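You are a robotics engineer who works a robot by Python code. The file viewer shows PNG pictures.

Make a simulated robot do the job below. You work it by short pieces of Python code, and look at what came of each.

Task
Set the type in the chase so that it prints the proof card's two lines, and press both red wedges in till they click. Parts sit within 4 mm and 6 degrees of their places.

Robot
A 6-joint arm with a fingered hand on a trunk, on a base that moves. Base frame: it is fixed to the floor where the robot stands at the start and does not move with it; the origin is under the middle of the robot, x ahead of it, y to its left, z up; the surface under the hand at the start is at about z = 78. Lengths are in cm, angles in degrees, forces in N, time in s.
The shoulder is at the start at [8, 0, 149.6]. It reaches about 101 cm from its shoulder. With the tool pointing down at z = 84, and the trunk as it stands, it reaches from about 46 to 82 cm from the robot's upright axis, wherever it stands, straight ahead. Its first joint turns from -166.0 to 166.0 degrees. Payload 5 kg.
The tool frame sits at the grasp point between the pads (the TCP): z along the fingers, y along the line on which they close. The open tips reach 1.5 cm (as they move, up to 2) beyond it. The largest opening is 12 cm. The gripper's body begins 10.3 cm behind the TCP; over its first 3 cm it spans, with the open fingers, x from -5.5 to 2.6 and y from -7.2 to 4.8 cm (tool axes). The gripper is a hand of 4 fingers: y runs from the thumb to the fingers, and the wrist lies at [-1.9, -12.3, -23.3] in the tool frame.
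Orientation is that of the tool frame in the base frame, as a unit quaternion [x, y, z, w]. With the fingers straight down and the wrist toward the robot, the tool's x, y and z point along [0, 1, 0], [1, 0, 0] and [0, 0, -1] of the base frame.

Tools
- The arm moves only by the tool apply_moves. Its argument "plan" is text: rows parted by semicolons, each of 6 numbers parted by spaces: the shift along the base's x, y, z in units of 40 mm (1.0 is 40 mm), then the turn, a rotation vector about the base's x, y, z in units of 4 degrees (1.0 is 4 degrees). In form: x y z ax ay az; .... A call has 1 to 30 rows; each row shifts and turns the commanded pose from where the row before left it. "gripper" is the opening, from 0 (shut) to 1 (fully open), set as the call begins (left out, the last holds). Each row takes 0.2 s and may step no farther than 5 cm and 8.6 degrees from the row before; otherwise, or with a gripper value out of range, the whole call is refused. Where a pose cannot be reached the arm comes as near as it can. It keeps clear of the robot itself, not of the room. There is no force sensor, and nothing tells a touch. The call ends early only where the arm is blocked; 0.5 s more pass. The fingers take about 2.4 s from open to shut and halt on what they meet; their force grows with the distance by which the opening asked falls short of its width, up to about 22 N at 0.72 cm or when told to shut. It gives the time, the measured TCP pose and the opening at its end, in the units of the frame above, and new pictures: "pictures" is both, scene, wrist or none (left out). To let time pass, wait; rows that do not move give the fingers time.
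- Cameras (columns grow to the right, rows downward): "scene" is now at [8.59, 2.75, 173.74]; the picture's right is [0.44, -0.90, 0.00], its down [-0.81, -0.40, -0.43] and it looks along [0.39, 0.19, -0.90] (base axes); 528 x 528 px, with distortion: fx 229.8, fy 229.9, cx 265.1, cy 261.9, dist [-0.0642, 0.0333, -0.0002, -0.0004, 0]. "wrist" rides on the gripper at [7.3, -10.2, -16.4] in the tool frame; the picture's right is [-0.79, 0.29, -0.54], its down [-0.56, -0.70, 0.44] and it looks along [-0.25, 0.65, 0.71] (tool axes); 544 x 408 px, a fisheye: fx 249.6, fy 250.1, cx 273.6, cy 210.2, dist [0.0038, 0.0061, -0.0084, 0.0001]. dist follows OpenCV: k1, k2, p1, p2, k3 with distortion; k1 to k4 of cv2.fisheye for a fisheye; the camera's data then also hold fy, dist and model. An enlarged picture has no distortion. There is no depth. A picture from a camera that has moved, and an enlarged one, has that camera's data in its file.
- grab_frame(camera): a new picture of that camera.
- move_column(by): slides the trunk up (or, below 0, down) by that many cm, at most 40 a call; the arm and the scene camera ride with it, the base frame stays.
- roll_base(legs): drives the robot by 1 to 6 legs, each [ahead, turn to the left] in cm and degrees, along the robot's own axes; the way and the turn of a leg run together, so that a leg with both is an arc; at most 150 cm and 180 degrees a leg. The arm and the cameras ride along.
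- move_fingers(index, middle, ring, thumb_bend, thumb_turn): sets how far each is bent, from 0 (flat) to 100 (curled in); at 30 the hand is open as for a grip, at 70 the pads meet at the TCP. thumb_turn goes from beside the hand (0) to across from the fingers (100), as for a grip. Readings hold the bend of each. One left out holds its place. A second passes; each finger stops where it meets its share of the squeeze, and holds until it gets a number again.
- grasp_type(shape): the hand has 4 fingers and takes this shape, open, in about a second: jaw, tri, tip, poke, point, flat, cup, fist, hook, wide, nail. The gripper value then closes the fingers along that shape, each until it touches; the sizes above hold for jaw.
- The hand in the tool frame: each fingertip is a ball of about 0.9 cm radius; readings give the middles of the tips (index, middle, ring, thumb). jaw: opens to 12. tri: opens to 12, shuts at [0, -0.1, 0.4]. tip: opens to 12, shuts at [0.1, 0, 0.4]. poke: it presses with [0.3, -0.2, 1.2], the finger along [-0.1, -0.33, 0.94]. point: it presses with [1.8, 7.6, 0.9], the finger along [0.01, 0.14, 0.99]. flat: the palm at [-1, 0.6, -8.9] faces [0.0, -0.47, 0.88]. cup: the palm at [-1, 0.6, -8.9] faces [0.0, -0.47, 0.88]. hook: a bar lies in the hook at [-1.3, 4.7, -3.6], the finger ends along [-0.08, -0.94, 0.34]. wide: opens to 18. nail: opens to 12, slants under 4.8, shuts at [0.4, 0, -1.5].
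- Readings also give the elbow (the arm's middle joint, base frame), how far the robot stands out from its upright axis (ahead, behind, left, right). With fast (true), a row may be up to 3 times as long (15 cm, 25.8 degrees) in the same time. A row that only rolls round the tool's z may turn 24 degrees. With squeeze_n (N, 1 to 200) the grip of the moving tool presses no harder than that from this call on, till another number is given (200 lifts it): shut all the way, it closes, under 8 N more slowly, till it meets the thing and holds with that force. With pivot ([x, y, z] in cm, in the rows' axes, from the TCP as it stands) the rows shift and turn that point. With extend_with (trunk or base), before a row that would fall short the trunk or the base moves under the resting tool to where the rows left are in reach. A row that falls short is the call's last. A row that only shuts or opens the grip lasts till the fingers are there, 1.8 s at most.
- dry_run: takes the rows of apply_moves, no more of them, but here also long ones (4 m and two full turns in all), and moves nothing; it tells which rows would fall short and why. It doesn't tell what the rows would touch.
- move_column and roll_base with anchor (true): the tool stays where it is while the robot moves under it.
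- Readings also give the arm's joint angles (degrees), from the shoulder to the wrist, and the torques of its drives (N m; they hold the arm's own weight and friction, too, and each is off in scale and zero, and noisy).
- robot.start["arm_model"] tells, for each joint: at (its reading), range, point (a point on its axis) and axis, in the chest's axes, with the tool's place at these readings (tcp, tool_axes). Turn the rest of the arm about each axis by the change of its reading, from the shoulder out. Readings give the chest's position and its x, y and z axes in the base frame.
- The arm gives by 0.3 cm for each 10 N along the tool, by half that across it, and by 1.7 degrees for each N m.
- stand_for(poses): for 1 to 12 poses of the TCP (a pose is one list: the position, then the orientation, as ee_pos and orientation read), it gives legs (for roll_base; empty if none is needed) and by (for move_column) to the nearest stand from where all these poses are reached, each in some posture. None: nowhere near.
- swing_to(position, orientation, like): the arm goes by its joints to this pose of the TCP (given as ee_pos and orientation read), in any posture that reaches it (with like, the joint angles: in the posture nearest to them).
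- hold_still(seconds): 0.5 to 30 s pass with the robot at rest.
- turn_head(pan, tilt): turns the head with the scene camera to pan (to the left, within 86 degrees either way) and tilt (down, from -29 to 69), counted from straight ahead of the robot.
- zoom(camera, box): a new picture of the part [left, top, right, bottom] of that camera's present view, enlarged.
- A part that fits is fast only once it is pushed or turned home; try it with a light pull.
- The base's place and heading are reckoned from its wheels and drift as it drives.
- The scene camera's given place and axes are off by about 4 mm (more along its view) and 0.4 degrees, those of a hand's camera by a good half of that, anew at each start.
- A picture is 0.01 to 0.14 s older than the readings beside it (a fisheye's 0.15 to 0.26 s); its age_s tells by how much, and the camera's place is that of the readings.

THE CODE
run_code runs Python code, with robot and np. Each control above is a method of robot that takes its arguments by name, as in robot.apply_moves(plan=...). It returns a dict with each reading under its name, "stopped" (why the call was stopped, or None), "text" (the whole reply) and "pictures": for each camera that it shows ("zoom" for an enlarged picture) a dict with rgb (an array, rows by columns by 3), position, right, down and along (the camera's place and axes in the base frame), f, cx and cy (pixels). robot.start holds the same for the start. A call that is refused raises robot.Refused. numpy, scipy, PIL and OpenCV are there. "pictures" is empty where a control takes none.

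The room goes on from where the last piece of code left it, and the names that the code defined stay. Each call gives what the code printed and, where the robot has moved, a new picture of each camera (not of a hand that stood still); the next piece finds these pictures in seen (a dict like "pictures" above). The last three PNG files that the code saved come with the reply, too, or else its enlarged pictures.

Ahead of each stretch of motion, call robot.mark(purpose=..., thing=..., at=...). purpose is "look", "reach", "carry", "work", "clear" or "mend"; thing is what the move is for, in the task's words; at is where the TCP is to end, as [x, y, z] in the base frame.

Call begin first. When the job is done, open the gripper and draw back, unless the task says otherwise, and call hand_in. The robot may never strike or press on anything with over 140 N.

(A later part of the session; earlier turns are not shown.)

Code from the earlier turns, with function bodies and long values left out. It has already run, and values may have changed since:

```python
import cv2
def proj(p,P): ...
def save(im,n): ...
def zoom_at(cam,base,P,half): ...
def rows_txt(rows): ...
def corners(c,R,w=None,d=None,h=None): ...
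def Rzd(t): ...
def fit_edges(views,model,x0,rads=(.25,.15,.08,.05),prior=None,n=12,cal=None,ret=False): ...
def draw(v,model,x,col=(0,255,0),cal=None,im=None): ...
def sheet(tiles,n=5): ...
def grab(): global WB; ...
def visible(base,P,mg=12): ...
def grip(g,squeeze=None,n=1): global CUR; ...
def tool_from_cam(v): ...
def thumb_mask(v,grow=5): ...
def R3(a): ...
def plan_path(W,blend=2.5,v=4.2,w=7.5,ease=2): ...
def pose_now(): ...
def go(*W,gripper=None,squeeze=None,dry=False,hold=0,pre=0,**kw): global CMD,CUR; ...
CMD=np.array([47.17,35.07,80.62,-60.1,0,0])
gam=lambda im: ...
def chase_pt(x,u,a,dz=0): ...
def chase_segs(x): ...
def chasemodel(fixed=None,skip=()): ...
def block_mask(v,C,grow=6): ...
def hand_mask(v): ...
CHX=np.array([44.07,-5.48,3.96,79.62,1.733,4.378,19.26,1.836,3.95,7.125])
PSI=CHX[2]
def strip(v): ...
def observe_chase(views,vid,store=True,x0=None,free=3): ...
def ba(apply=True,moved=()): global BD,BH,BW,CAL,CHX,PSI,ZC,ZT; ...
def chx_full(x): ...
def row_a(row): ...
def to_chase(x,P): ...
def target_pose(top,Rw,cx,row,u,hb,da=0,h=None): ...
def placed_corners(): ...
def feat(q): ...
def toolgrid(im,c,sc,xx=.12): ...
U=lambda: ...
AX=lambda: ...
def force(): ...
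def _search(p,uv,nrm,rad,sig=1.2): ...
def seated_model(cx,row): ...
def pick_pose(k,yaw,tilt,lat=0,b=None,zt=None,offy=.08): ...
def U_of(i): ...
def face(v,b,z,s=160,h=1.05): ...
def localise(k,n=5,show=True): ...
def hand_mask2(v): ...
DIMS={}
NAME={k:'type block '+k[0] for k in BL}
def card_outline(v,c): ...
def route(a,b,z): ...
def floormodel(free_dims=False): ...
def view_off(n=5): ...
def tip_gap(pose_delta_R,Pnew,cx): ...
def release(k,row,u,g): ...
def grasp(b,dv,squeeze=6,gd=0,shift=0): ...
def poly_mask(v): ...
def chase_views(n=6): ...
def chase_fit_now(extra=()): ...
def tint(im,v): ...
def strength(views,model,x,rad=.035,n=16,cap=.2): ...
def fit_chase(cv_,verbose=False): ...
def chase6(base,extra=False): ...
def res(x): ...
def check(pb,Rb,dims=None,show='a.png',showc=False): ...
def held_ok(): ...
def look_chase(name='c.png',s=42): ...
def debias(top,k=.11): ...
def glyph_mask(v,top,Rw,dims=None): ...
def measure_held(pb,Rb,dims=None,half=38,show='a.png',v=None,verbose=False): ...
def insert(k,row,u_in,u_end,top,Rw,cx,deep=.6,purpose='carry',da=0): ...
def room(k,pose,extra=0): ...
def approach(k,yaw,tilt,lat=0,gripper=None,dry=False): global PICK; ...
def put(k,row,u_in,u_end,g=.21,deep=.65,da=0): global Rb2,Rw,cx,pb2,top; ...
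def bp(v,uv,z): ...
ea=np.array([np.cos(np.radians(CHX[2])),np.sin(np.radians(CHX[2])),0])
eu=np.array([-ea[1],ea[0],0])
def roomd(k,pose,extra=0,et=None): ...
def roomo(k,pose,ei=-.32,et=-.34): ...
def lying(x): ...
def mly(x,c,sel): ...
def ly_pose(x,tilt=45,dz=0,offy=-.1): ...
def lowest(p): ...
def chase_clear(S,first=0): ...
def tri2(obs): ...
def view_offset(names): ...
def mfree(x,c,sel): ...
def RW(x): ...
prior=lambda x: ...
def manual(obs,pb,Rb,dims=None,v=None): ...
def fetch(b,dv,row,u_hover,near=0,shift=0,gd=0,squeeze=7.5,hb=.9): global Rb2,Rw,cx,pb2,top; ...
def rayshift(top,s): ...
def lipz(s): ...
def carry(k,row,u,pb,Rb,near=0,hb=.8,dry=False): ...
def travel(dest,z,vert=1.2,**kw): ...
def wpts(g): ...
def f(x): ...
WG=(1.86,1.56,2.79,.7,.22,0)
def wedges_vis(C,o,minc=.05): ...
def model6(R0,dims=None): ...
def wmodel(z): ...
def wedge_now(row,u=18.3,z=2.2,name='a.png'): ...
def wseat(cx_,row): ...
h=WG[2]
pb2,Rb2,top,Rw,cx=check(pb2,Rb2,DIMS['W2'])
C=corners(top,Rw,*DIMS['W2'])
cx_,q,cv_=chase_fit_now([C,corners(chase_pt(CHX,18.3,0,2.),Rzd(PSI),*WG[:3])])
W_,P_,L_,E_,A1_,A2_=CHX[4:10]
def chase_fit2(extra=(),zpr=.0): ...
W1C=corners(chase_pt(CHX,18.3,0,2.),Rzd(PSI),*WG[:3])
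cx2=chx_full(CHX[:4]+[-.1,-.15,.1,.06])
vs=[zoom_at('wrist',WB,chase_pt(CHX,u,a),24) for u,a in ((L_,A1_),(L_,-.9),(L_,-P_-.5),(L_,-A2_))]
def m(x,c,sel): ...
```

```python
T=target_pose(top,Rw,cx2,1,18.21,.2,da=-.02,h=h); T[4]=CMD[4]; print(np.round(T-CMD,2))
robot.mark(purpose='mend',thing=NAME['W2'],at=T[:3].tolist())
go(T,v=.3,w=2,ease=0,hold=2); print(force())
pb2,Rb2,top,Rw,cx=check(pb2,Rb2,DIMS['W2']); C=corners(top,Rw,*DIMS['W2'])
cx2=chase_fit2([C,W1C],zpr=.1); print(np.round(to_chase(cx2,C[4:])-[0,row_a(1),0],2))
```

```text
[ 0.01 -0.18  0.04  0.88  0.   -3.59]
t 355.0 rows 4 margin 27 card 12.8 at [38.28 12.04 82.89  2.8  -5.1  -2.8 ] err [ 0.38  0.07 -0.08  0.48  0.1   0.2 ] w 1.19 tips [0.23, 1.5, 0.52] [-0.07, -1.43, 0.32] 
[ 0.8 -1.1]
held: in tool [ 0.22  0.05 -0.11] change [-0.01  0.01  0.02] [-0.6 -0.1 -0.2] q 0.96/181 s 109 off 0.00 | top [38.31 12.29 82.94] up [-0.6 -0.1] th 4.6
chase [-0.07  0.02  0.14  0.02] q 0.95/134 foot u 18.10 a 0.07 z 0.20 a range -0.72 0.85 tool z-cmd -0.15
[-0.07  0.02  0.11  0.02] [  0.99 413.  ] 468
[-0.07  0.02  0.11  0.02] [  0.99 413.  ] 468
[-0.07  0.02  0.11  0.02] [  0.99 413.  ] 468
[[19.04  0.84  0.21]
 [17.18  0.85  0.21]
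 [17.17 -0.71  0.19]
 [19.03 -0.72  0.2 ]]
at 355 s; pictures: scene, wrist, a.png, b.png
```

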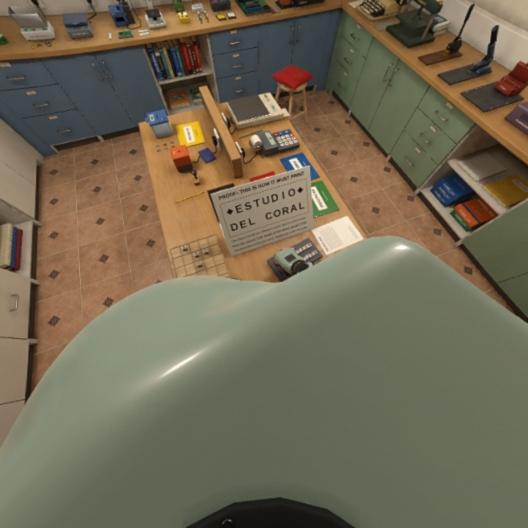

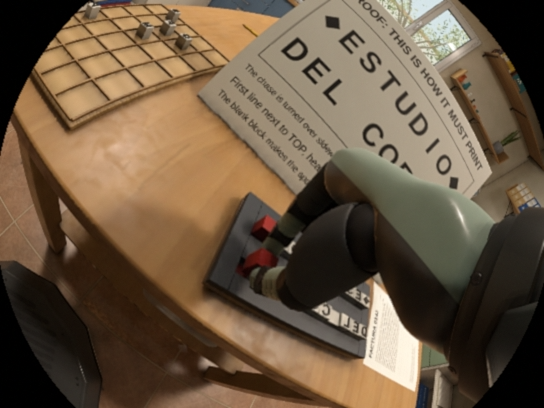

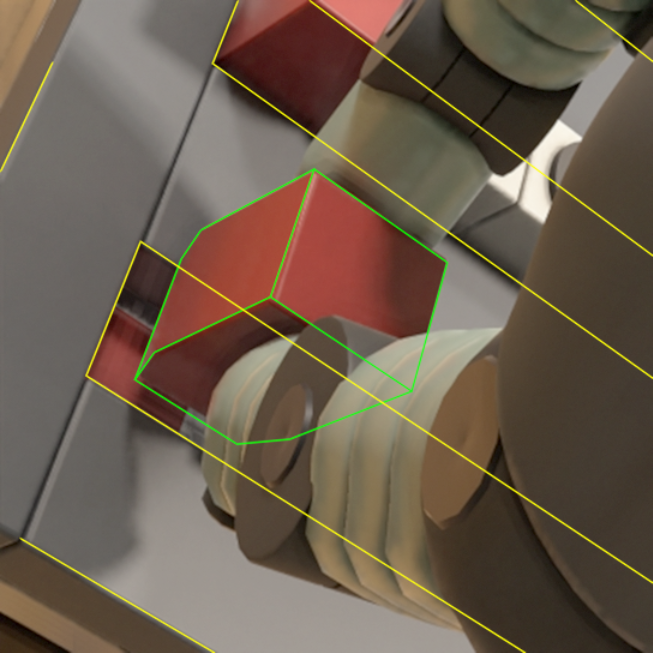

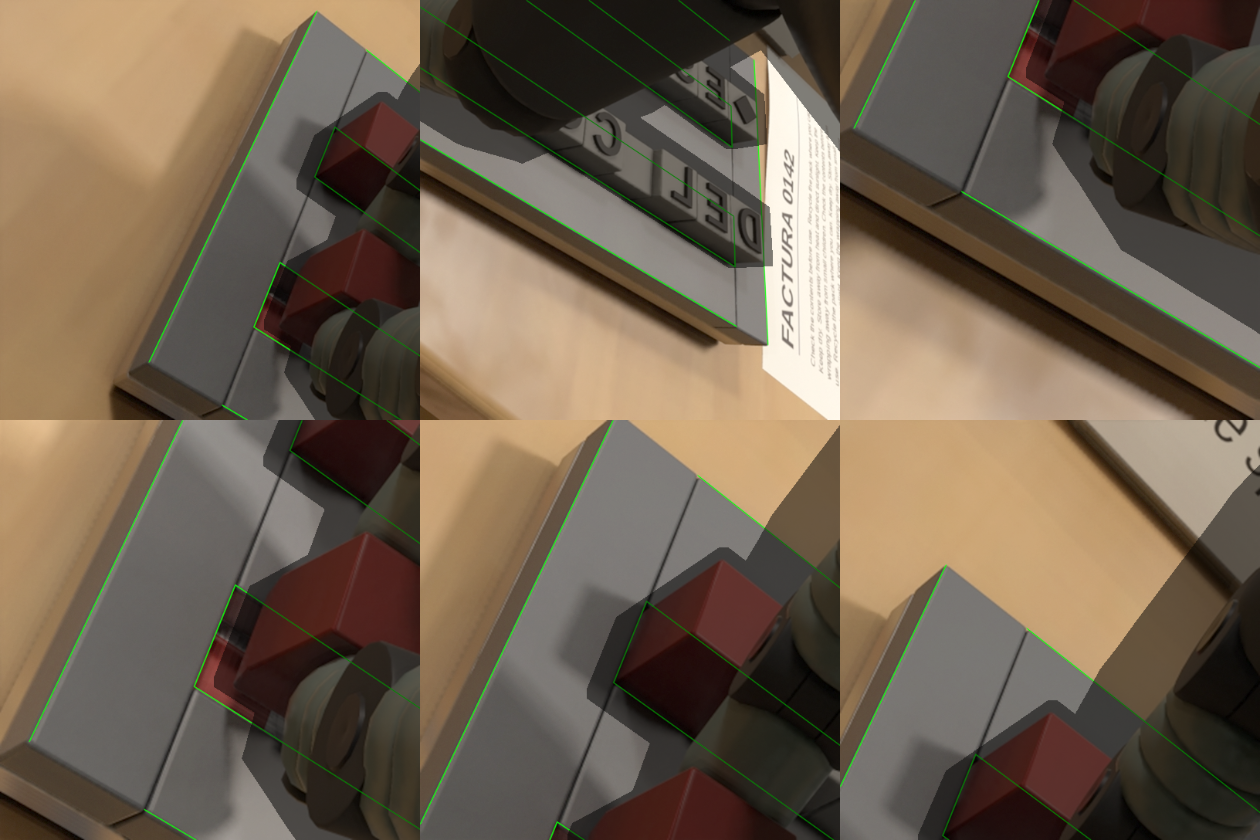

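```python
T0=CMD.copy(); T0[:3]+=-.145*ea+.12*eu; T1=T0.copy(); T1[2]-=.75
robot.mark(purpose='mend',thing=NAME['W2'],at=T1[:3].tolist())
go(T0,T1,v=.13,w=1.5,ease=0,blend=.01,hold=2); print(force()); pb0,Rb0=pb2,Rb2
pb2,Rb2,top,Rw,cx=check(pb2,Rb2,DIMS['W2']); P,R=tool_from_cam(WB); C=corners(P+R@pb0,R@Rb0,*DIMS['W2']); cx2=chase_fit2([C,W1C],zpr=.1); print(np.round(to_chase(cx2,C[4:])-[0,row_a(1),0],2),tip_gap(R,P,cx2))
```

```text
t 357.1 rows 10 margin 27 card 12.7 at [38.05 12.19 82.52  2.7  -5.18 -3.04] err [ 0.3   0.11  0.3   0.38  0.01 -0.05] w 1.23 tips [0.17, 1.64, 0.49] [-0.01, -1.39, 0.36] 
[9.5 5.5]
held: in tool [ 0.2   0.21 -0.21] change [-0.02  0.16 -0.1 ] [ 3.8  0.3 -0.5] q 0.99/182 s 111 off 0.03 | top [38.42 12.27 82.76] up [ 3.2 -0.1] th 4.8
chase [ 0.02 -0.14  0.08  0.11] q 0.95/120 foot u 18.26 a -0.10 z -0.06 a range -0.89 0.69 tool z-cmd 0.23
[-0.12 -0.06  0.08  0.4 ] [  0.97 294.  ] 302
[-0.27  0.03  0.08  0.7 ] [  0.92 299.  ] 300
[ 0.02 -0.15  0.07  0.11] [  0.97 331.  ] 356
[[19.19  0.7  -0.17]
 [17.33  0.72 -0.16]
 [17.32 -0.84 -0.18]
 [19.18 -0.86 -0.18]] 0.838449411709604
at 357 s; pictures: scene, wrist, a.png, b.png
```

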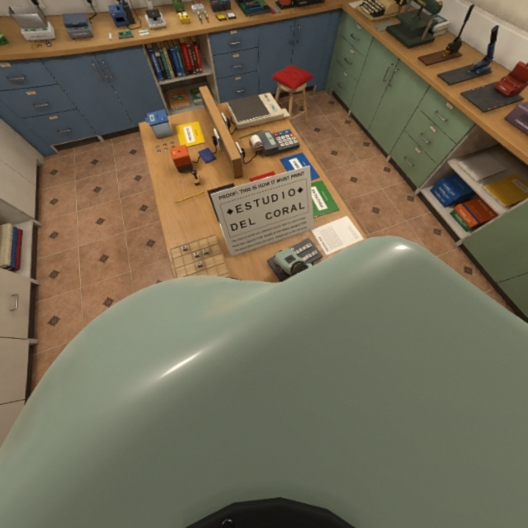

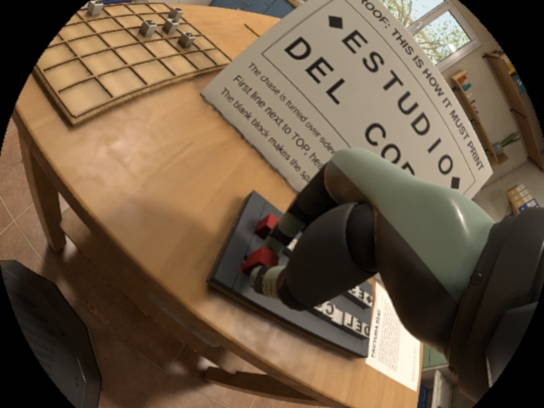

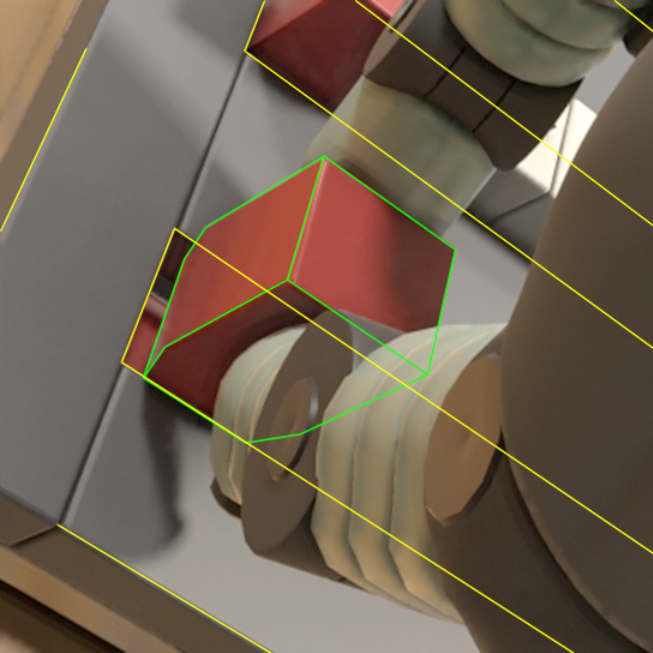

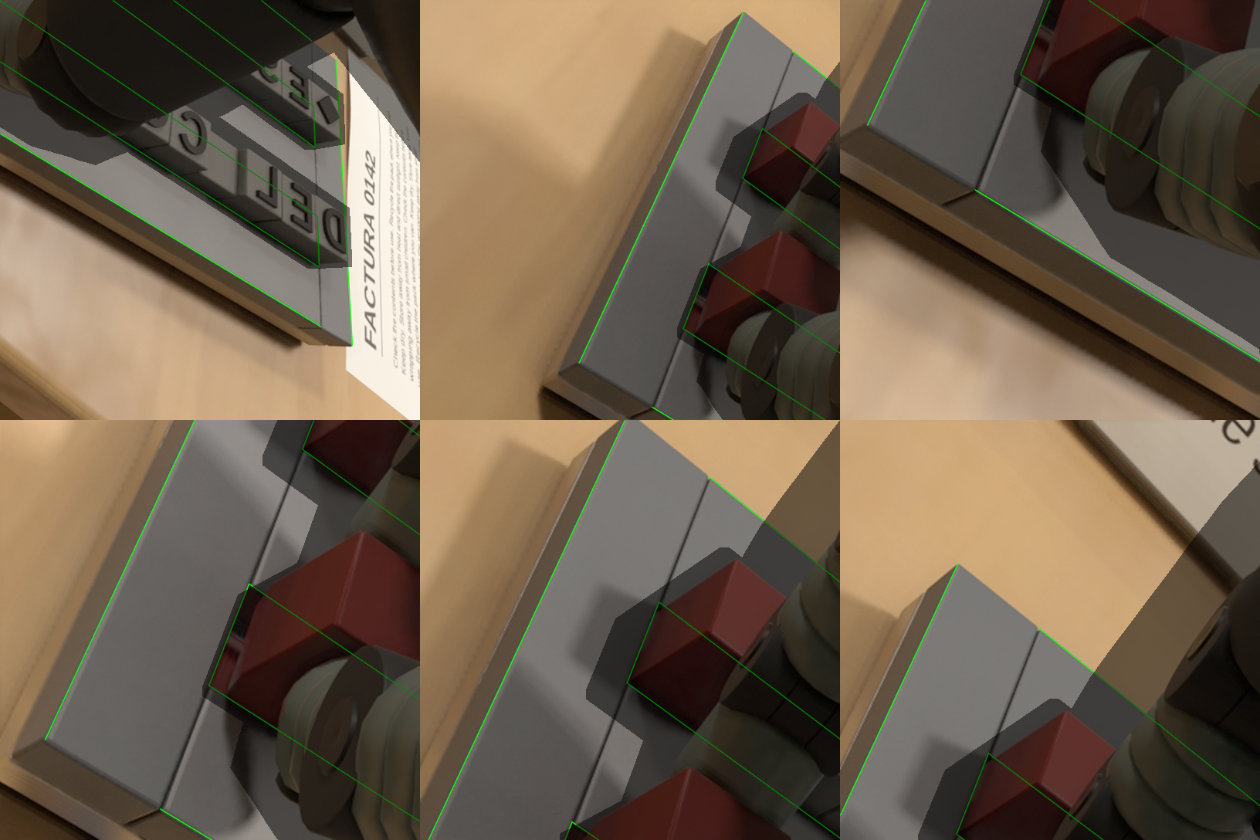

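```python
T0=CMD.copy(); T0[2]+=.2; T0[:3]+=.04*ea; T1=T0.copy(); T1[:3]+=.11*ea
robot.mark(purpose='mend',thing=NAME['W2'],at=T1[:3].tolist())
go(T0,T1,v=.1,ease=0,blend=.02,hold=2); print(force())
pb2,Rb2,top,Rw,cx=check(pb0,Rb0,DIMS['W2']); P,R=tool_from_cam(WB); C=corners(top,Rw,*DIMS['W2']); cx2=chase_fit2([C,W1C],zpr=.1); print(np.round(to_chase(cx2,C[4:])-[0,row_a(1),0],2),tip_gap(R,P,cx2))
```

```text
t 358.4 rows 6 margin 27 card 12.7 at [38.07 12.18 82.57  2.79 -5.26 -2.96] err [ 0.17  0.09  0.15  0.47 -0.07  0.04] w 1.22 tips [0.17, 1.64, 0.49] [-0.01, -1.39, 0.36] 
[3.3 0.2]
held: in tool [ 0.2   0.2  -0.16] change [-0.02  0.15 -0.05] [ 3.9  0.3 -0.2] q 1.00/180 s 110 off 0.02 | top [38.38 12.36 82.69] up [ 3.4 -0.2] th 4.5
chase [-0.06 -0.06  0.01  0.02] q 0.97/119 foot u 18.26 a -0.10 z -0.04 a range -0.89 0.68 tool z-cmd 0.10
[-0.06 -0.06 -0.01  0.02] [  0.99 328.  ] 346
[-0.06 -0.06 -0.01  0.02] [  0.99 328.  ] 346
[-0.06 -0.06 -0.01  0.02] [  0.99 328.  ] 346
[[19.19  0.67 -0.08]
 [17.33  0.68 -0.1 ]
 [17.32 -0.88 -0.01]
 [19.18 -0.89  0.01]] 0.908895568165704
at 358 s; pictures: scene, wrist, a.png, b.png
```

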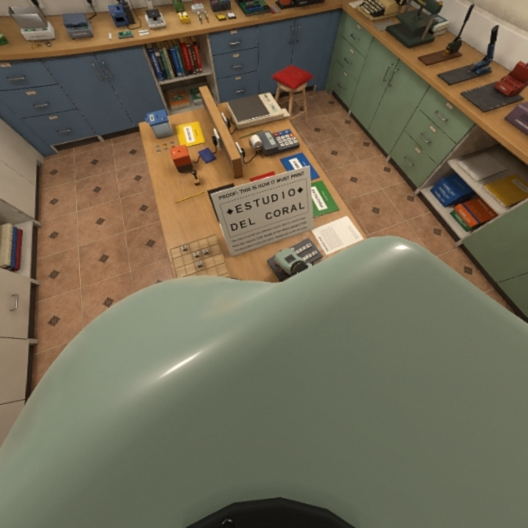

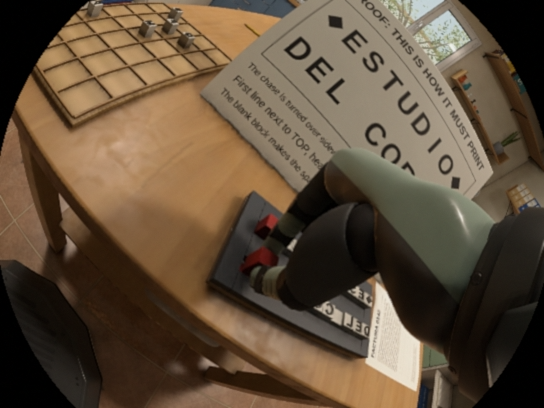

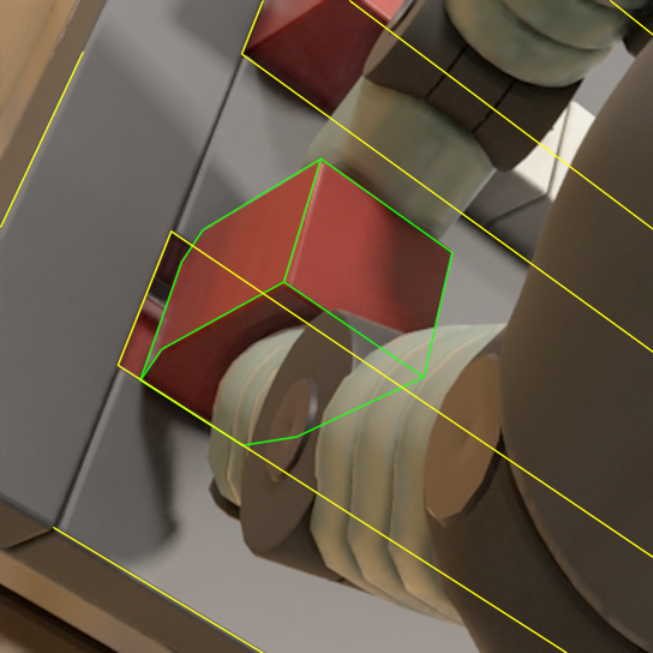

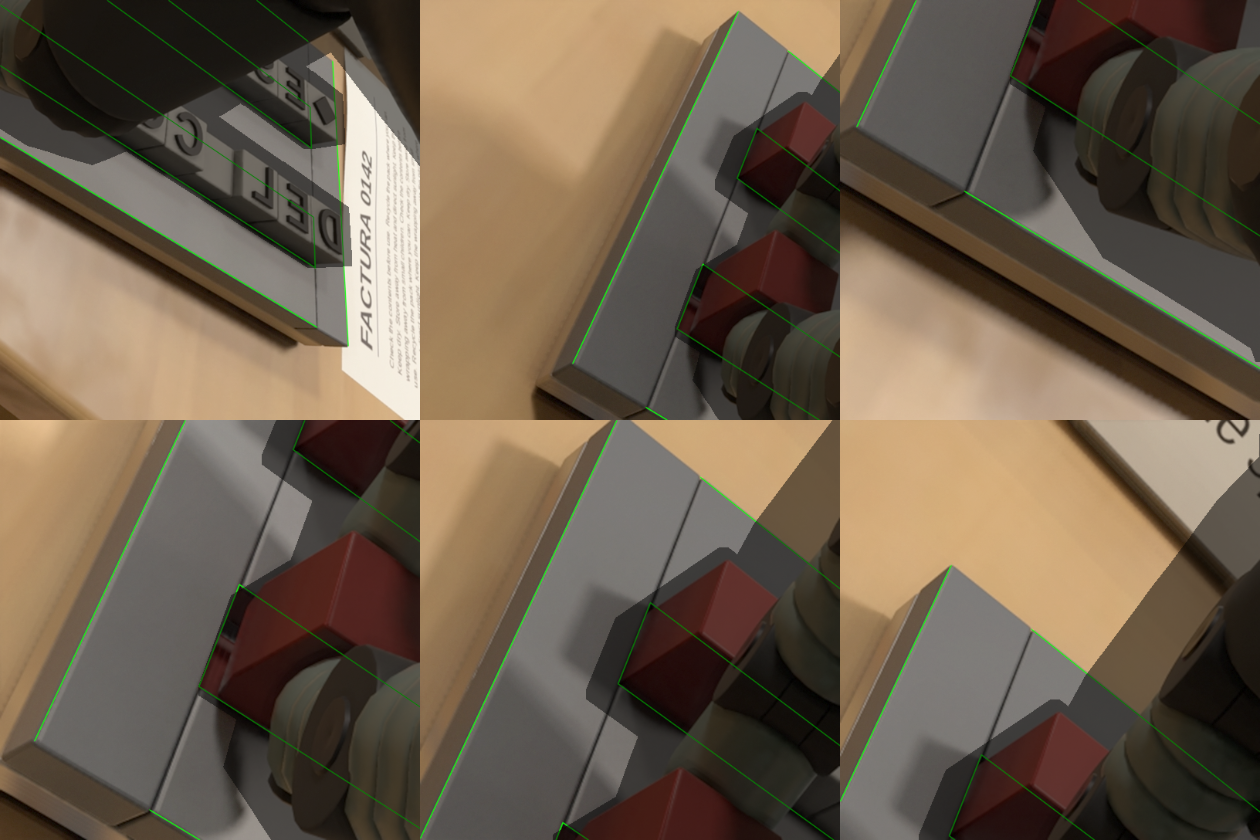

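```python
T1=CMD.copy(); T1[:3]+=.22*ea; T1[2]+=.03
robot.mark(purpose='mend',thing=NAME['W2'],at=T1[:3].tolist())
go(T1,v=.08,ease=0,hold=2); print(force())
pb2,Rb2,top,Rw,cx=check(pb2,Rb2,DIMS['W2']); P,R=tool_from_cam(WB); C=corners(top,Rw,*DIMS['W2']); cx2=chase_fit2([C,W1C],zpr=.1); print(np.round(to_chase(cx2,C[4:])-[0,row_a(1),0],2),tip_gap(R,P,cx2))
```

```text
t 359.5 rows 5 margin 27 card 12.5 at [38.35 12.15 82.26  2.8  -5.1  -2.8 ] err [ 0.24  0.05 -0.19  0.48  0.1   0.2 ] w 1.17 tips [0.17, 1.41, 0.53] [-0.01, -1.39, 0.36] 
[-0.5 -3.3]
held: in tool [ 0.26  0.11 -0.22] change [ 0.05 -0.09 -0.06] [ 1.3 -0.5  0.9] q 0.98/181 s 112 off 0.02 | top [38.41 12.56 82.58] up [4.7 0.3] th 3.5
chase [-0.1   0.03  0.05  0.06] q 0.97/117 foot u 18.34 a -0.07 z -0.19 a range -0.86 0.72 tool z-cmd -0.14
[-0.1   0.02  0.03  0.06] [  1. 319.] 346
[-0.1   0.02  0.03  0.06] [  1. 319.] 346
[-0.1   0.02  0.03  0.06] [  1. 319.] 346
[[19.27  0.71 -0.25]
 [17.41  0.69 -0.25]
 [17.43 -0.87 -0.12]
 [19.29 -0.84 -0.12]] 0.7141299802591448
at 360 s; pictures: scene, wrist, a.png, b.png
```

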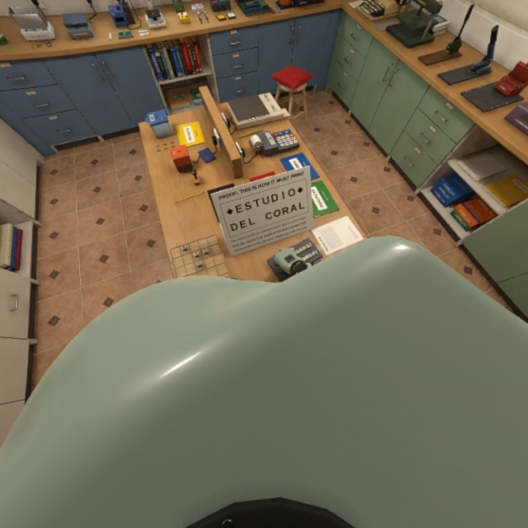

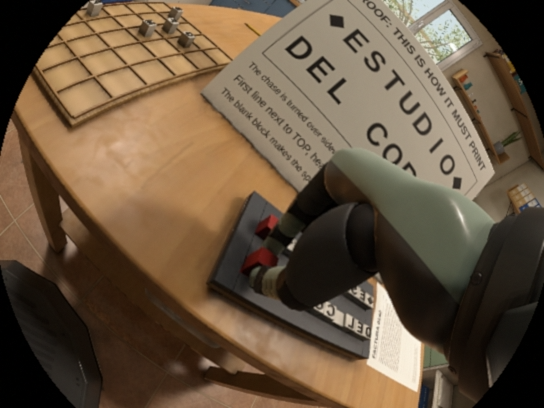

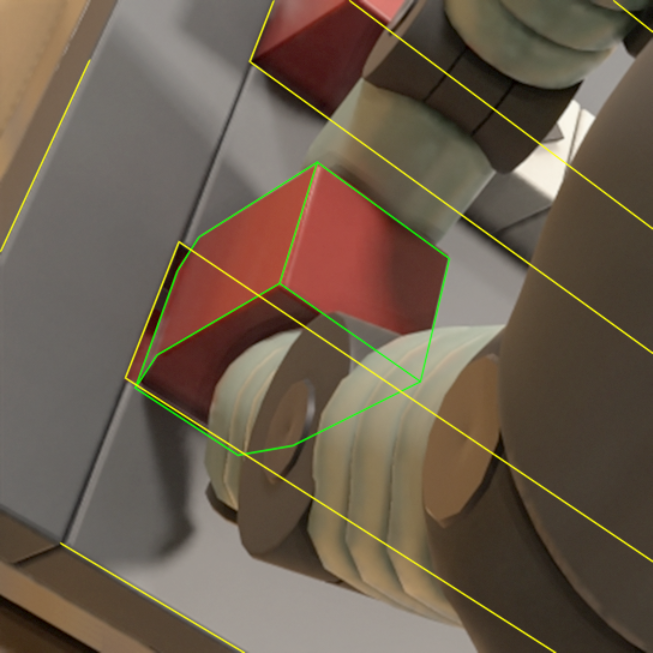

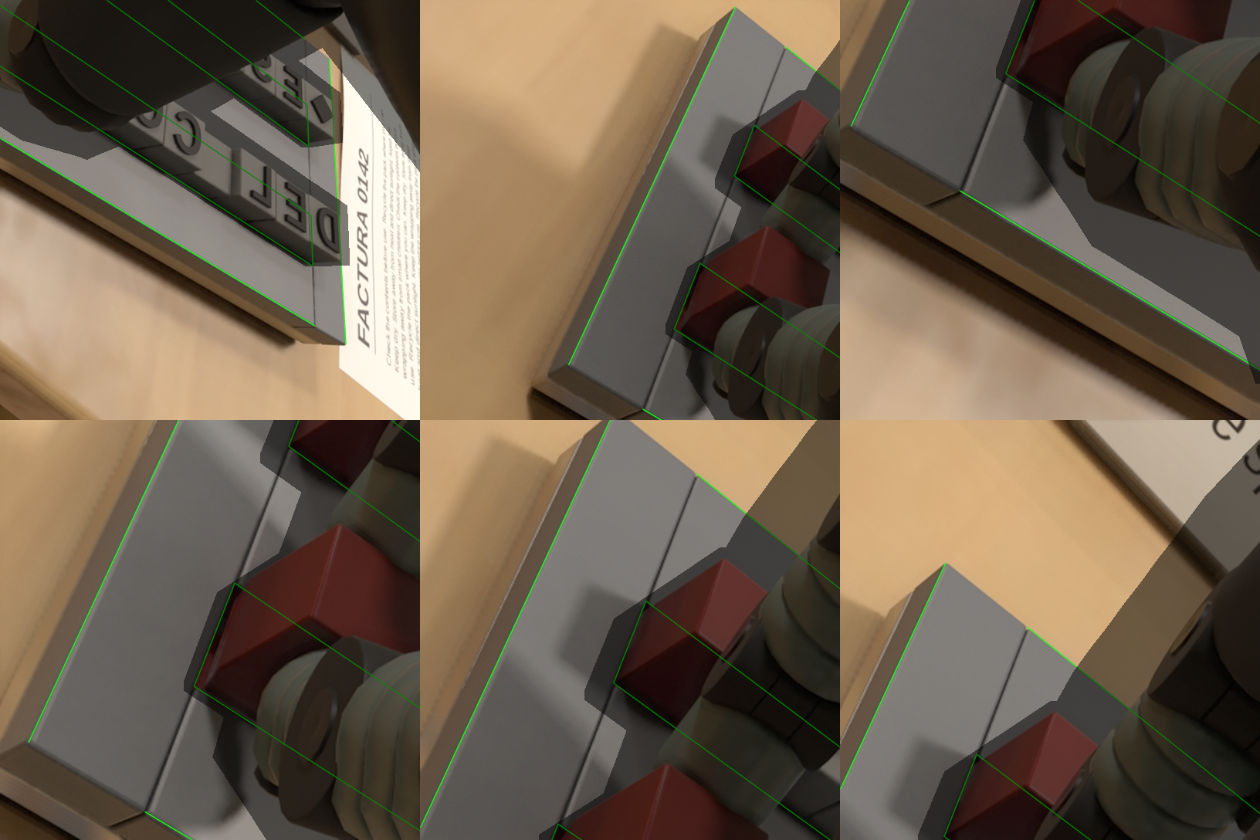

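```python
T1=CMD.copy(); T1[:3]+=-.17*ea-.04*eu; T1[2]-=.45
robot.mark(purpose='carry',thing=NAME['W2'],at=T1[:3].tolist())
go(T1,v=.17,ease=0,hold=2); print(force())
pb2,Rb2,top,Rw,cx=check(pb2,Rb2,DIMS['W2']); P,R=tool_from_cam(WB); C=corners(top,Rw,*DIMS['W2']); cx2=chase_fit2([C,W1C],zpr=.1); print(np.round(to_chase(cx2,C[4:])-[0,row_a(1),0],2),tip_gap(R,P,cx2))
```

```text
t 360.6 rows 5 margin 27 card 12.5 at [38.38 12.15 81.87  2.71 -5.26 -2.96] err [ 0.43  0.1  -0.13  0.39 -0.07  0.04] w 1.16 tips [0.17, 1.41, 0.53] [0.01, -1.53, 0.31] 
[ 3.5 -3.5]
held: in tool [ 0.3   0.04 -0.33] change [ 0.04 -0.08 -0.11] [-1.  -0.5  0.4] q 0.87/177 s 92 off 0.01 | top [38.31 12.63 82.17] up [3.5 0.7] th 3.1
chase [-0.06  0.09  0.04  0.01] q 0.96/116 foot u 18.34 a -0.16 z -0.54 a range -0.96 0.64 tool z-cmd -0.14
[-0.06  0.09  0.04  0.  ] [  1. 307.] 329
[-0.06  0.09  0.04  0.  ] [  1. 307.] 329
[-0.06  0.09  0.04  0.  ] [  1. 307.] 329
[[19.26  0.63 -0.6 ]
 [17.4   0.6  -0.58]
 [17.43 -0.96 -0.48]
 [19.29 -0.92 -0.5 ]] 0.3001141920761796
at 361 s; pictures: scene, wrist, a.png, b.png
```

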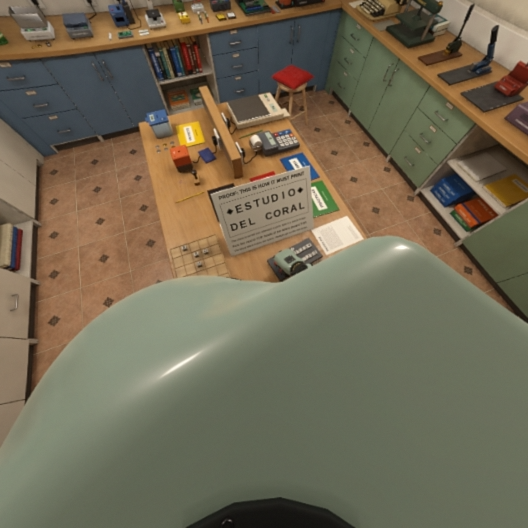

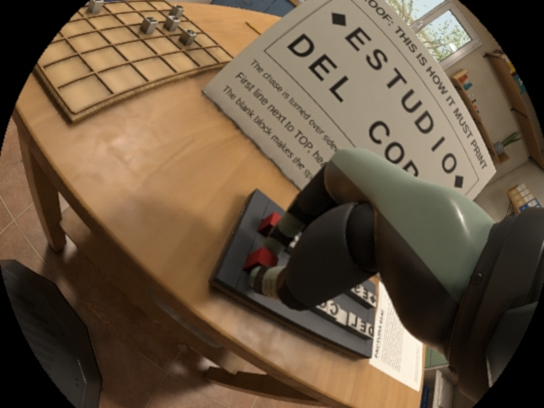

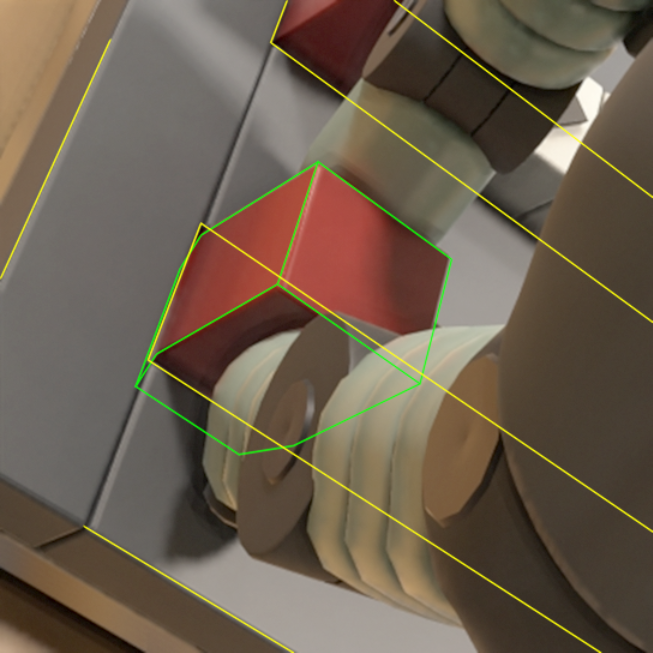

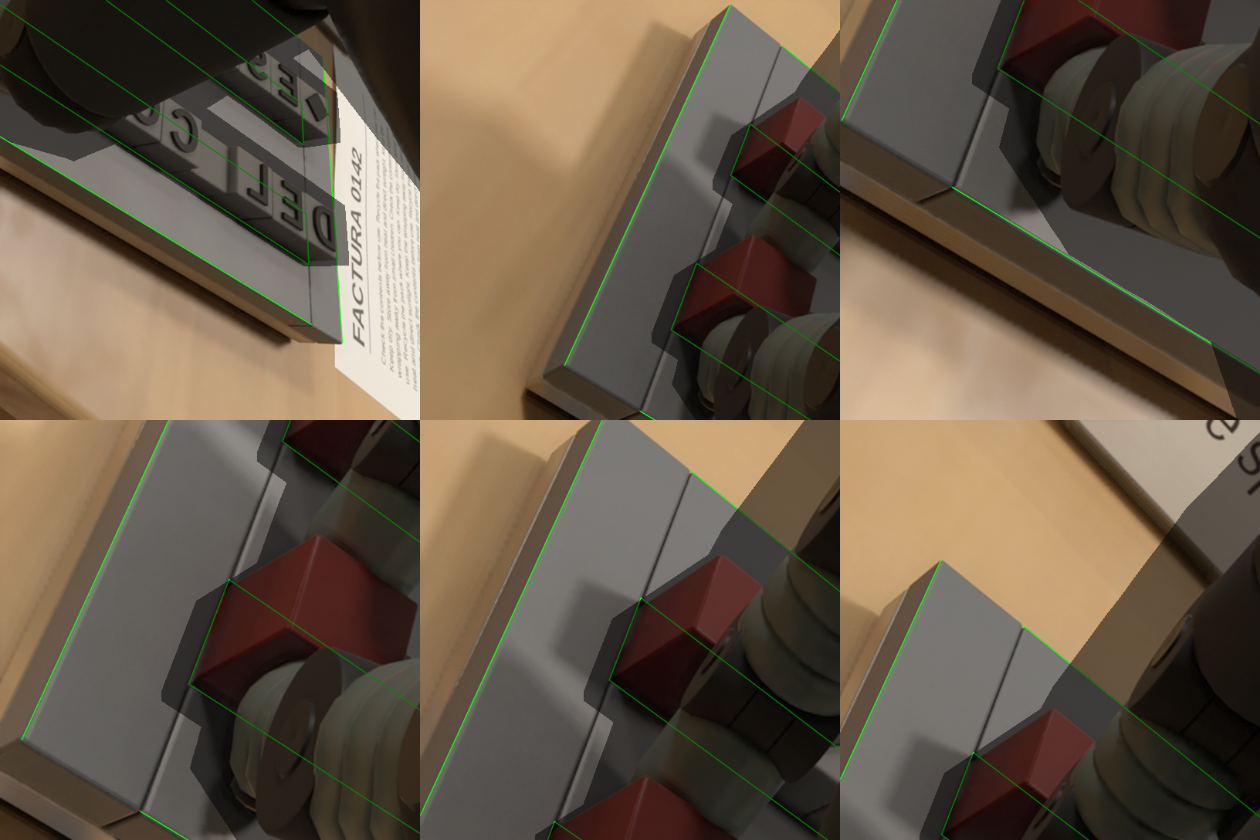

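```python
robot.mark(purpose='clear',thing=NAME['W2'],at=(CMD[:3]+[0,0,3.5]).tolist()); grip(.175)
WIN=[0,1]
POKE=np.array([.3,-.2,1.2]); Rp=[4.2,-3,0]
def poke_pose(row,z,u=18.3,pt=None):
    R=R3(Rp)[0]; return np.r_[chase_pt(CHX,u,row_a(row),z)-R@(POKE if pt is None else pt)-[.33,.06,-.07],Rp]
Hh=poke_pose(0,4.4); up=CMD.copy(); up[2]=Hh[2]-.3; print(np.round(Hh,2))
robot.mark(purpose='reach',thing=NAME['W1'],at=Hh[:3].tolist())
go(up,Hh,blend=[(1.,2.)],ease=1)
CUR=robot.grasp_type(shape='poke'); print(CUR['text'][:900])
grab(); P,R=tool_from_cam(WB); v=zoom_at('wrist',WB,P+R@[0,0,2],55); save(cv2.resize(gam(v['rgb']),None,fx=1.3,fy=1.3),'a.png')
```

```text
t 362.1 at [38.4  12.15 81.85  2.71 -5.26 -2.96] w 2.18 tips [0.09, 2.04, 0.52] [-0.01, -1.94, 0.38] 
[42.64 12.52 85.61  4.2  -3.    0.  ]
t 363.2 rows 3 margin 27 card 10.0 at [42.95 12.6  85.41  4.62 -2.67  0.03] err [ 0.31  0.08 -0.2   0.42  0.33  0.03] w 1.85 tips [0.09, 2.04, 0.52] [0.03, -2.08, 0.36] 
time_s: 364.8
ee_pos: [42.9, 12.59, 85.41]
orientation: [0.677, 0.735, -0.014, 0.019]
grip_width: 0.0
shape: poke
bend: [70.0, 92.0, 91.0, 100.0, 88.0]
fingertips: [[0.31, 0.13, 0.41], [-1.17, -0.42, -5.3], [-3.33, -0.81, -5.83], [1.74, -0.01, -4.21]]
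joint angles: [67.7, -1.7, 0.0, 98.2, 30.2, -74.2, -60.1]
joint torques: [-0.86, 11.91, 3.9, 11.69, 0.86, 0.81, 0.26]
elbow: [9.64, 37.42, 108.69]
trunk travel left (down, up): [-77.5, 6.5]
robot x, y, heading: [0.17, 37.7, 15.7]
stands out: [39.7, 29.6, 33.8, 41.5]
chest position: [0.17, 37.75, 149.6]
chest axes: [[0.9626, 0.2711, 0.0001], [-0.2711, 0.9626, 0.0001], [-0.0001, -0.0001, 1.0]]
head pan, tilt: [-42.0, 66.0]
at 365 s; pictures: scene, wrist, a.png
```

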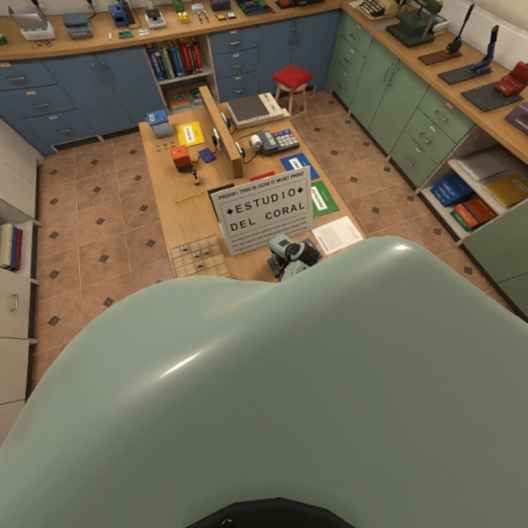

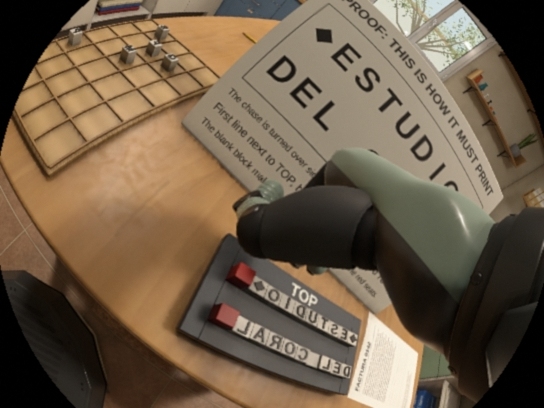

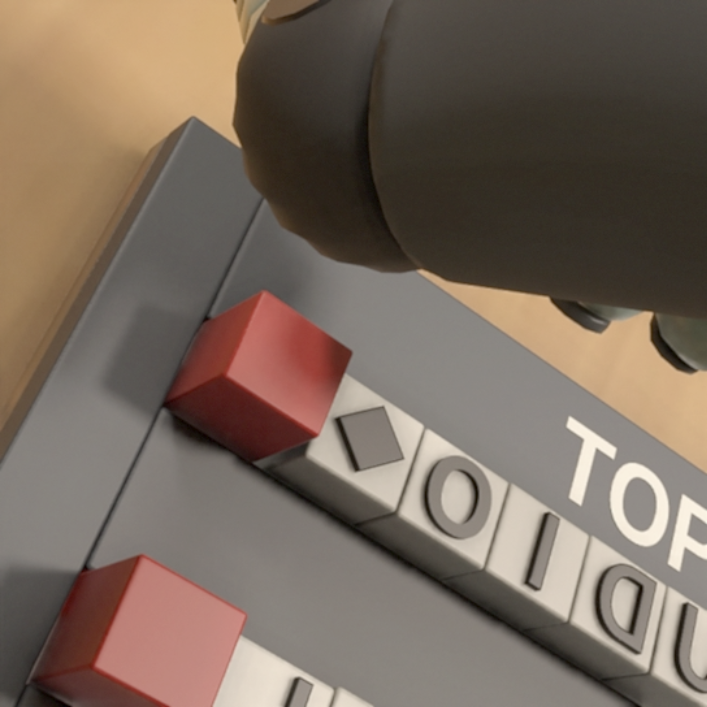

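```python
def wedge_heights(show='a.png'):
    grab(); Cs=[corners(chase_pt(CHX,18.3,row_a(r),2.),Rzd(PSI),*WG[:3]) for r in (0,1)]; cx_=chase_fit2(Cs,zpr=.05); ims=[]; out=[]
    for row in (0,1):
        v=zoom_at('wrist',WB,chase_pt(CHX,18.3,row_a(row),1.2),28); v['_mask']=np.zeros((544,544),bool); m=wseat(cx_,row); best=None
        for z0 in (1.8,2.0,2.2):
            x,q=fit_edges([v],m,np.array([18.3,0,z0,0,0,0]),rads=(.12,.07,.04),prior=lambda x:np.r_[np.full(30,x[1]*.5),x[3:]*.01]); s=strength([v],m,x)
            if best is None or s>best[0]: best=(s,x,q)
        print('row',row,np.round(best[1],2),np.round(best[2],2)); out.append(best[1]); ims.append(gam(draw(v,chasemodel(cx_),cx_,(255,255,0),im=draw(v,m,best[1]))))
    save(sheet(ims,2),show); P,R=tool_from_cam(WB); print('tip over chase',np.round(to_chase(cx_,P+R@np.array(CUR['fingertips'][0])),2)); return cx_,out
cxp,WH0=wedge_heights(); print(force())
```

```text
[ 0.    0.   -0.05 -0.03] [  1. 479.] 519
[-0.36  0.11 -0.07  0.54] [  0.89 479.  ] 483
[ 0.    0.   -0.05 -0.03] [  1. 479.] 519
row 0 [18.27  0.    1.98 -1.22  1.41  1.55] [  0.96 117.  ]
row 1 [18.25  0.01  1.96 -0.03  2.94  1.32] [  0.92 117.  ]
tip over chase [18.43  0.32  5.14]
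[ 0.7 -2.2]
at 365 s; pictures: b.png, a.png
```

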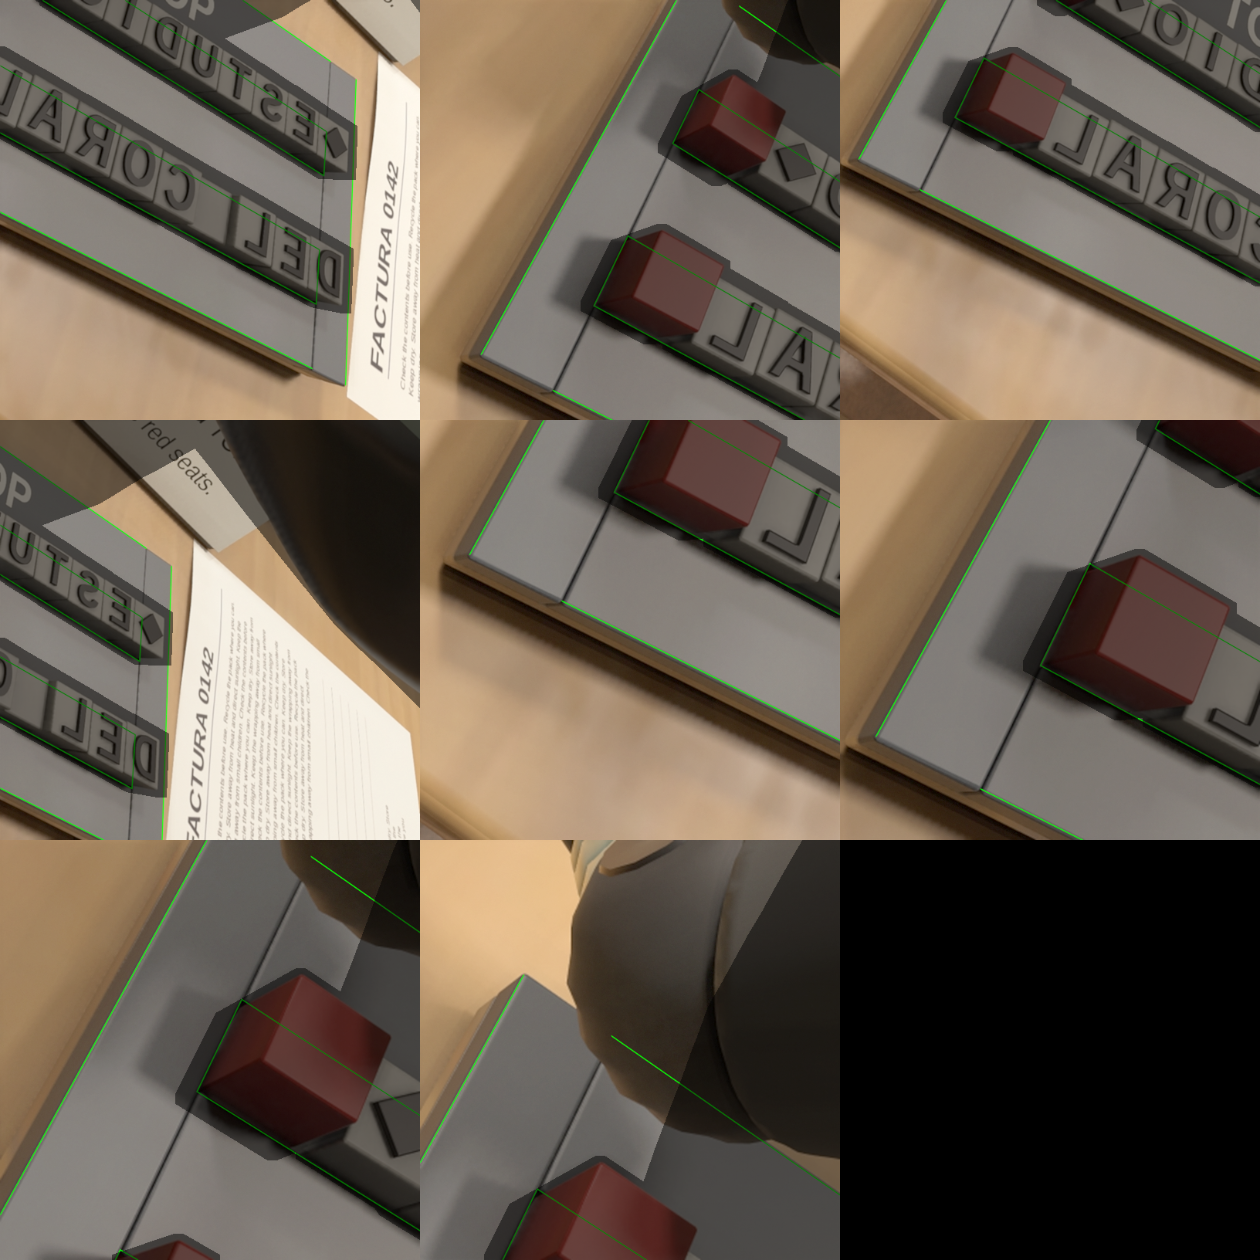

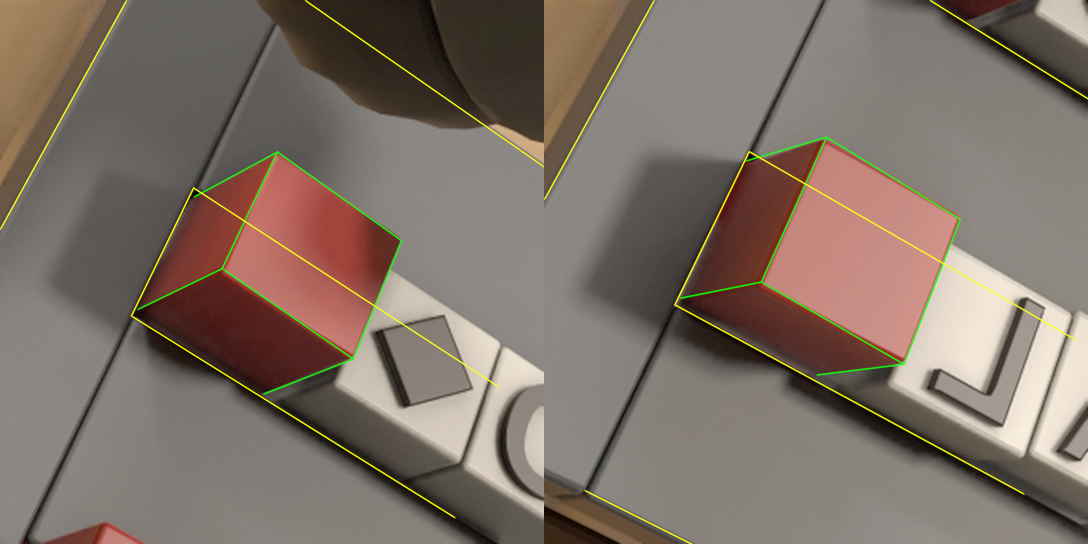

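```python
P,R=tool_from_cam(WB); tipc=to_chase(cxp,P+R@np.array(CUR['fingertips'][0]))
def tip_target(row,z,u=18.28,a=.12): return np.r_[CMD[:3]+chase_pt(cxp,u,row_a(row)+a,z)-chase_pt(cxp,*tipc),CMD[3:]]
T0=tip_target(0,1.98+.95+.5); T1=tip_target(0,1.98+.95-.85); BASE0=CMD.copy(); tipc0=tipc.copy()
robot.mark(purpose='work',thing=NAME['W1'],at=T1[:3].tolist())
S=plan_path([CMD,T0],v=1.0,ease=0); n1=len(S)
def rows_to(poses):
    p=CMD[:3]; rows=[]
    for s in poses: rows.append([*((s[:3]-p)/4),0,0,0]); p=s[:3]
    return rows
def run(poses,hold=0,**kw):
    global CUR,CMD
    CUR=robot.apply_moves(plan=rows_txt(rows_to(poses)+[[0]*6]*hold),**kw); CMD=np.r_[poses[-1][:3],CMD[3:]]
    print('t %.1f'%CUR['time_s'],'err',np.round(pose_now()-CMD,2),'force',force(),'tips',CUR['fingertips'][0],CUR['fingertips'][3],CUR['stopped'] or '')
run(list(S)+list(np.linspace(T0,T1,6)[1:]),hold=2)
grab(); v=zoom_at('wrist',WB,chase_pt(CHX,18.3,-2,1),50); save(cv2.resize(gam(v['rgb']),None,fx=1.3,fy=1.3),'a.png')
P,R=tool_from_cam(WB); print('tip',np.round(to_chase(CHX,P+R@np.array(CUR['fingertips'][0])),2),CUR['joint torques'])
```

```text
t 366.8 err [ 0.52  0.02  0.61  0.24  0.14 -0.62] force [16.7 12.8] tips [0.39, -0.17, 0.25] [0.82, -0.3, -4.87] 
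tip [18.35  0.05  3.1 ] [-0.92, 5.1, 4.11, 5.62, -1.18, -0.15, 0.01]
at 367 s; pictures: scene, wrist, a.png
```

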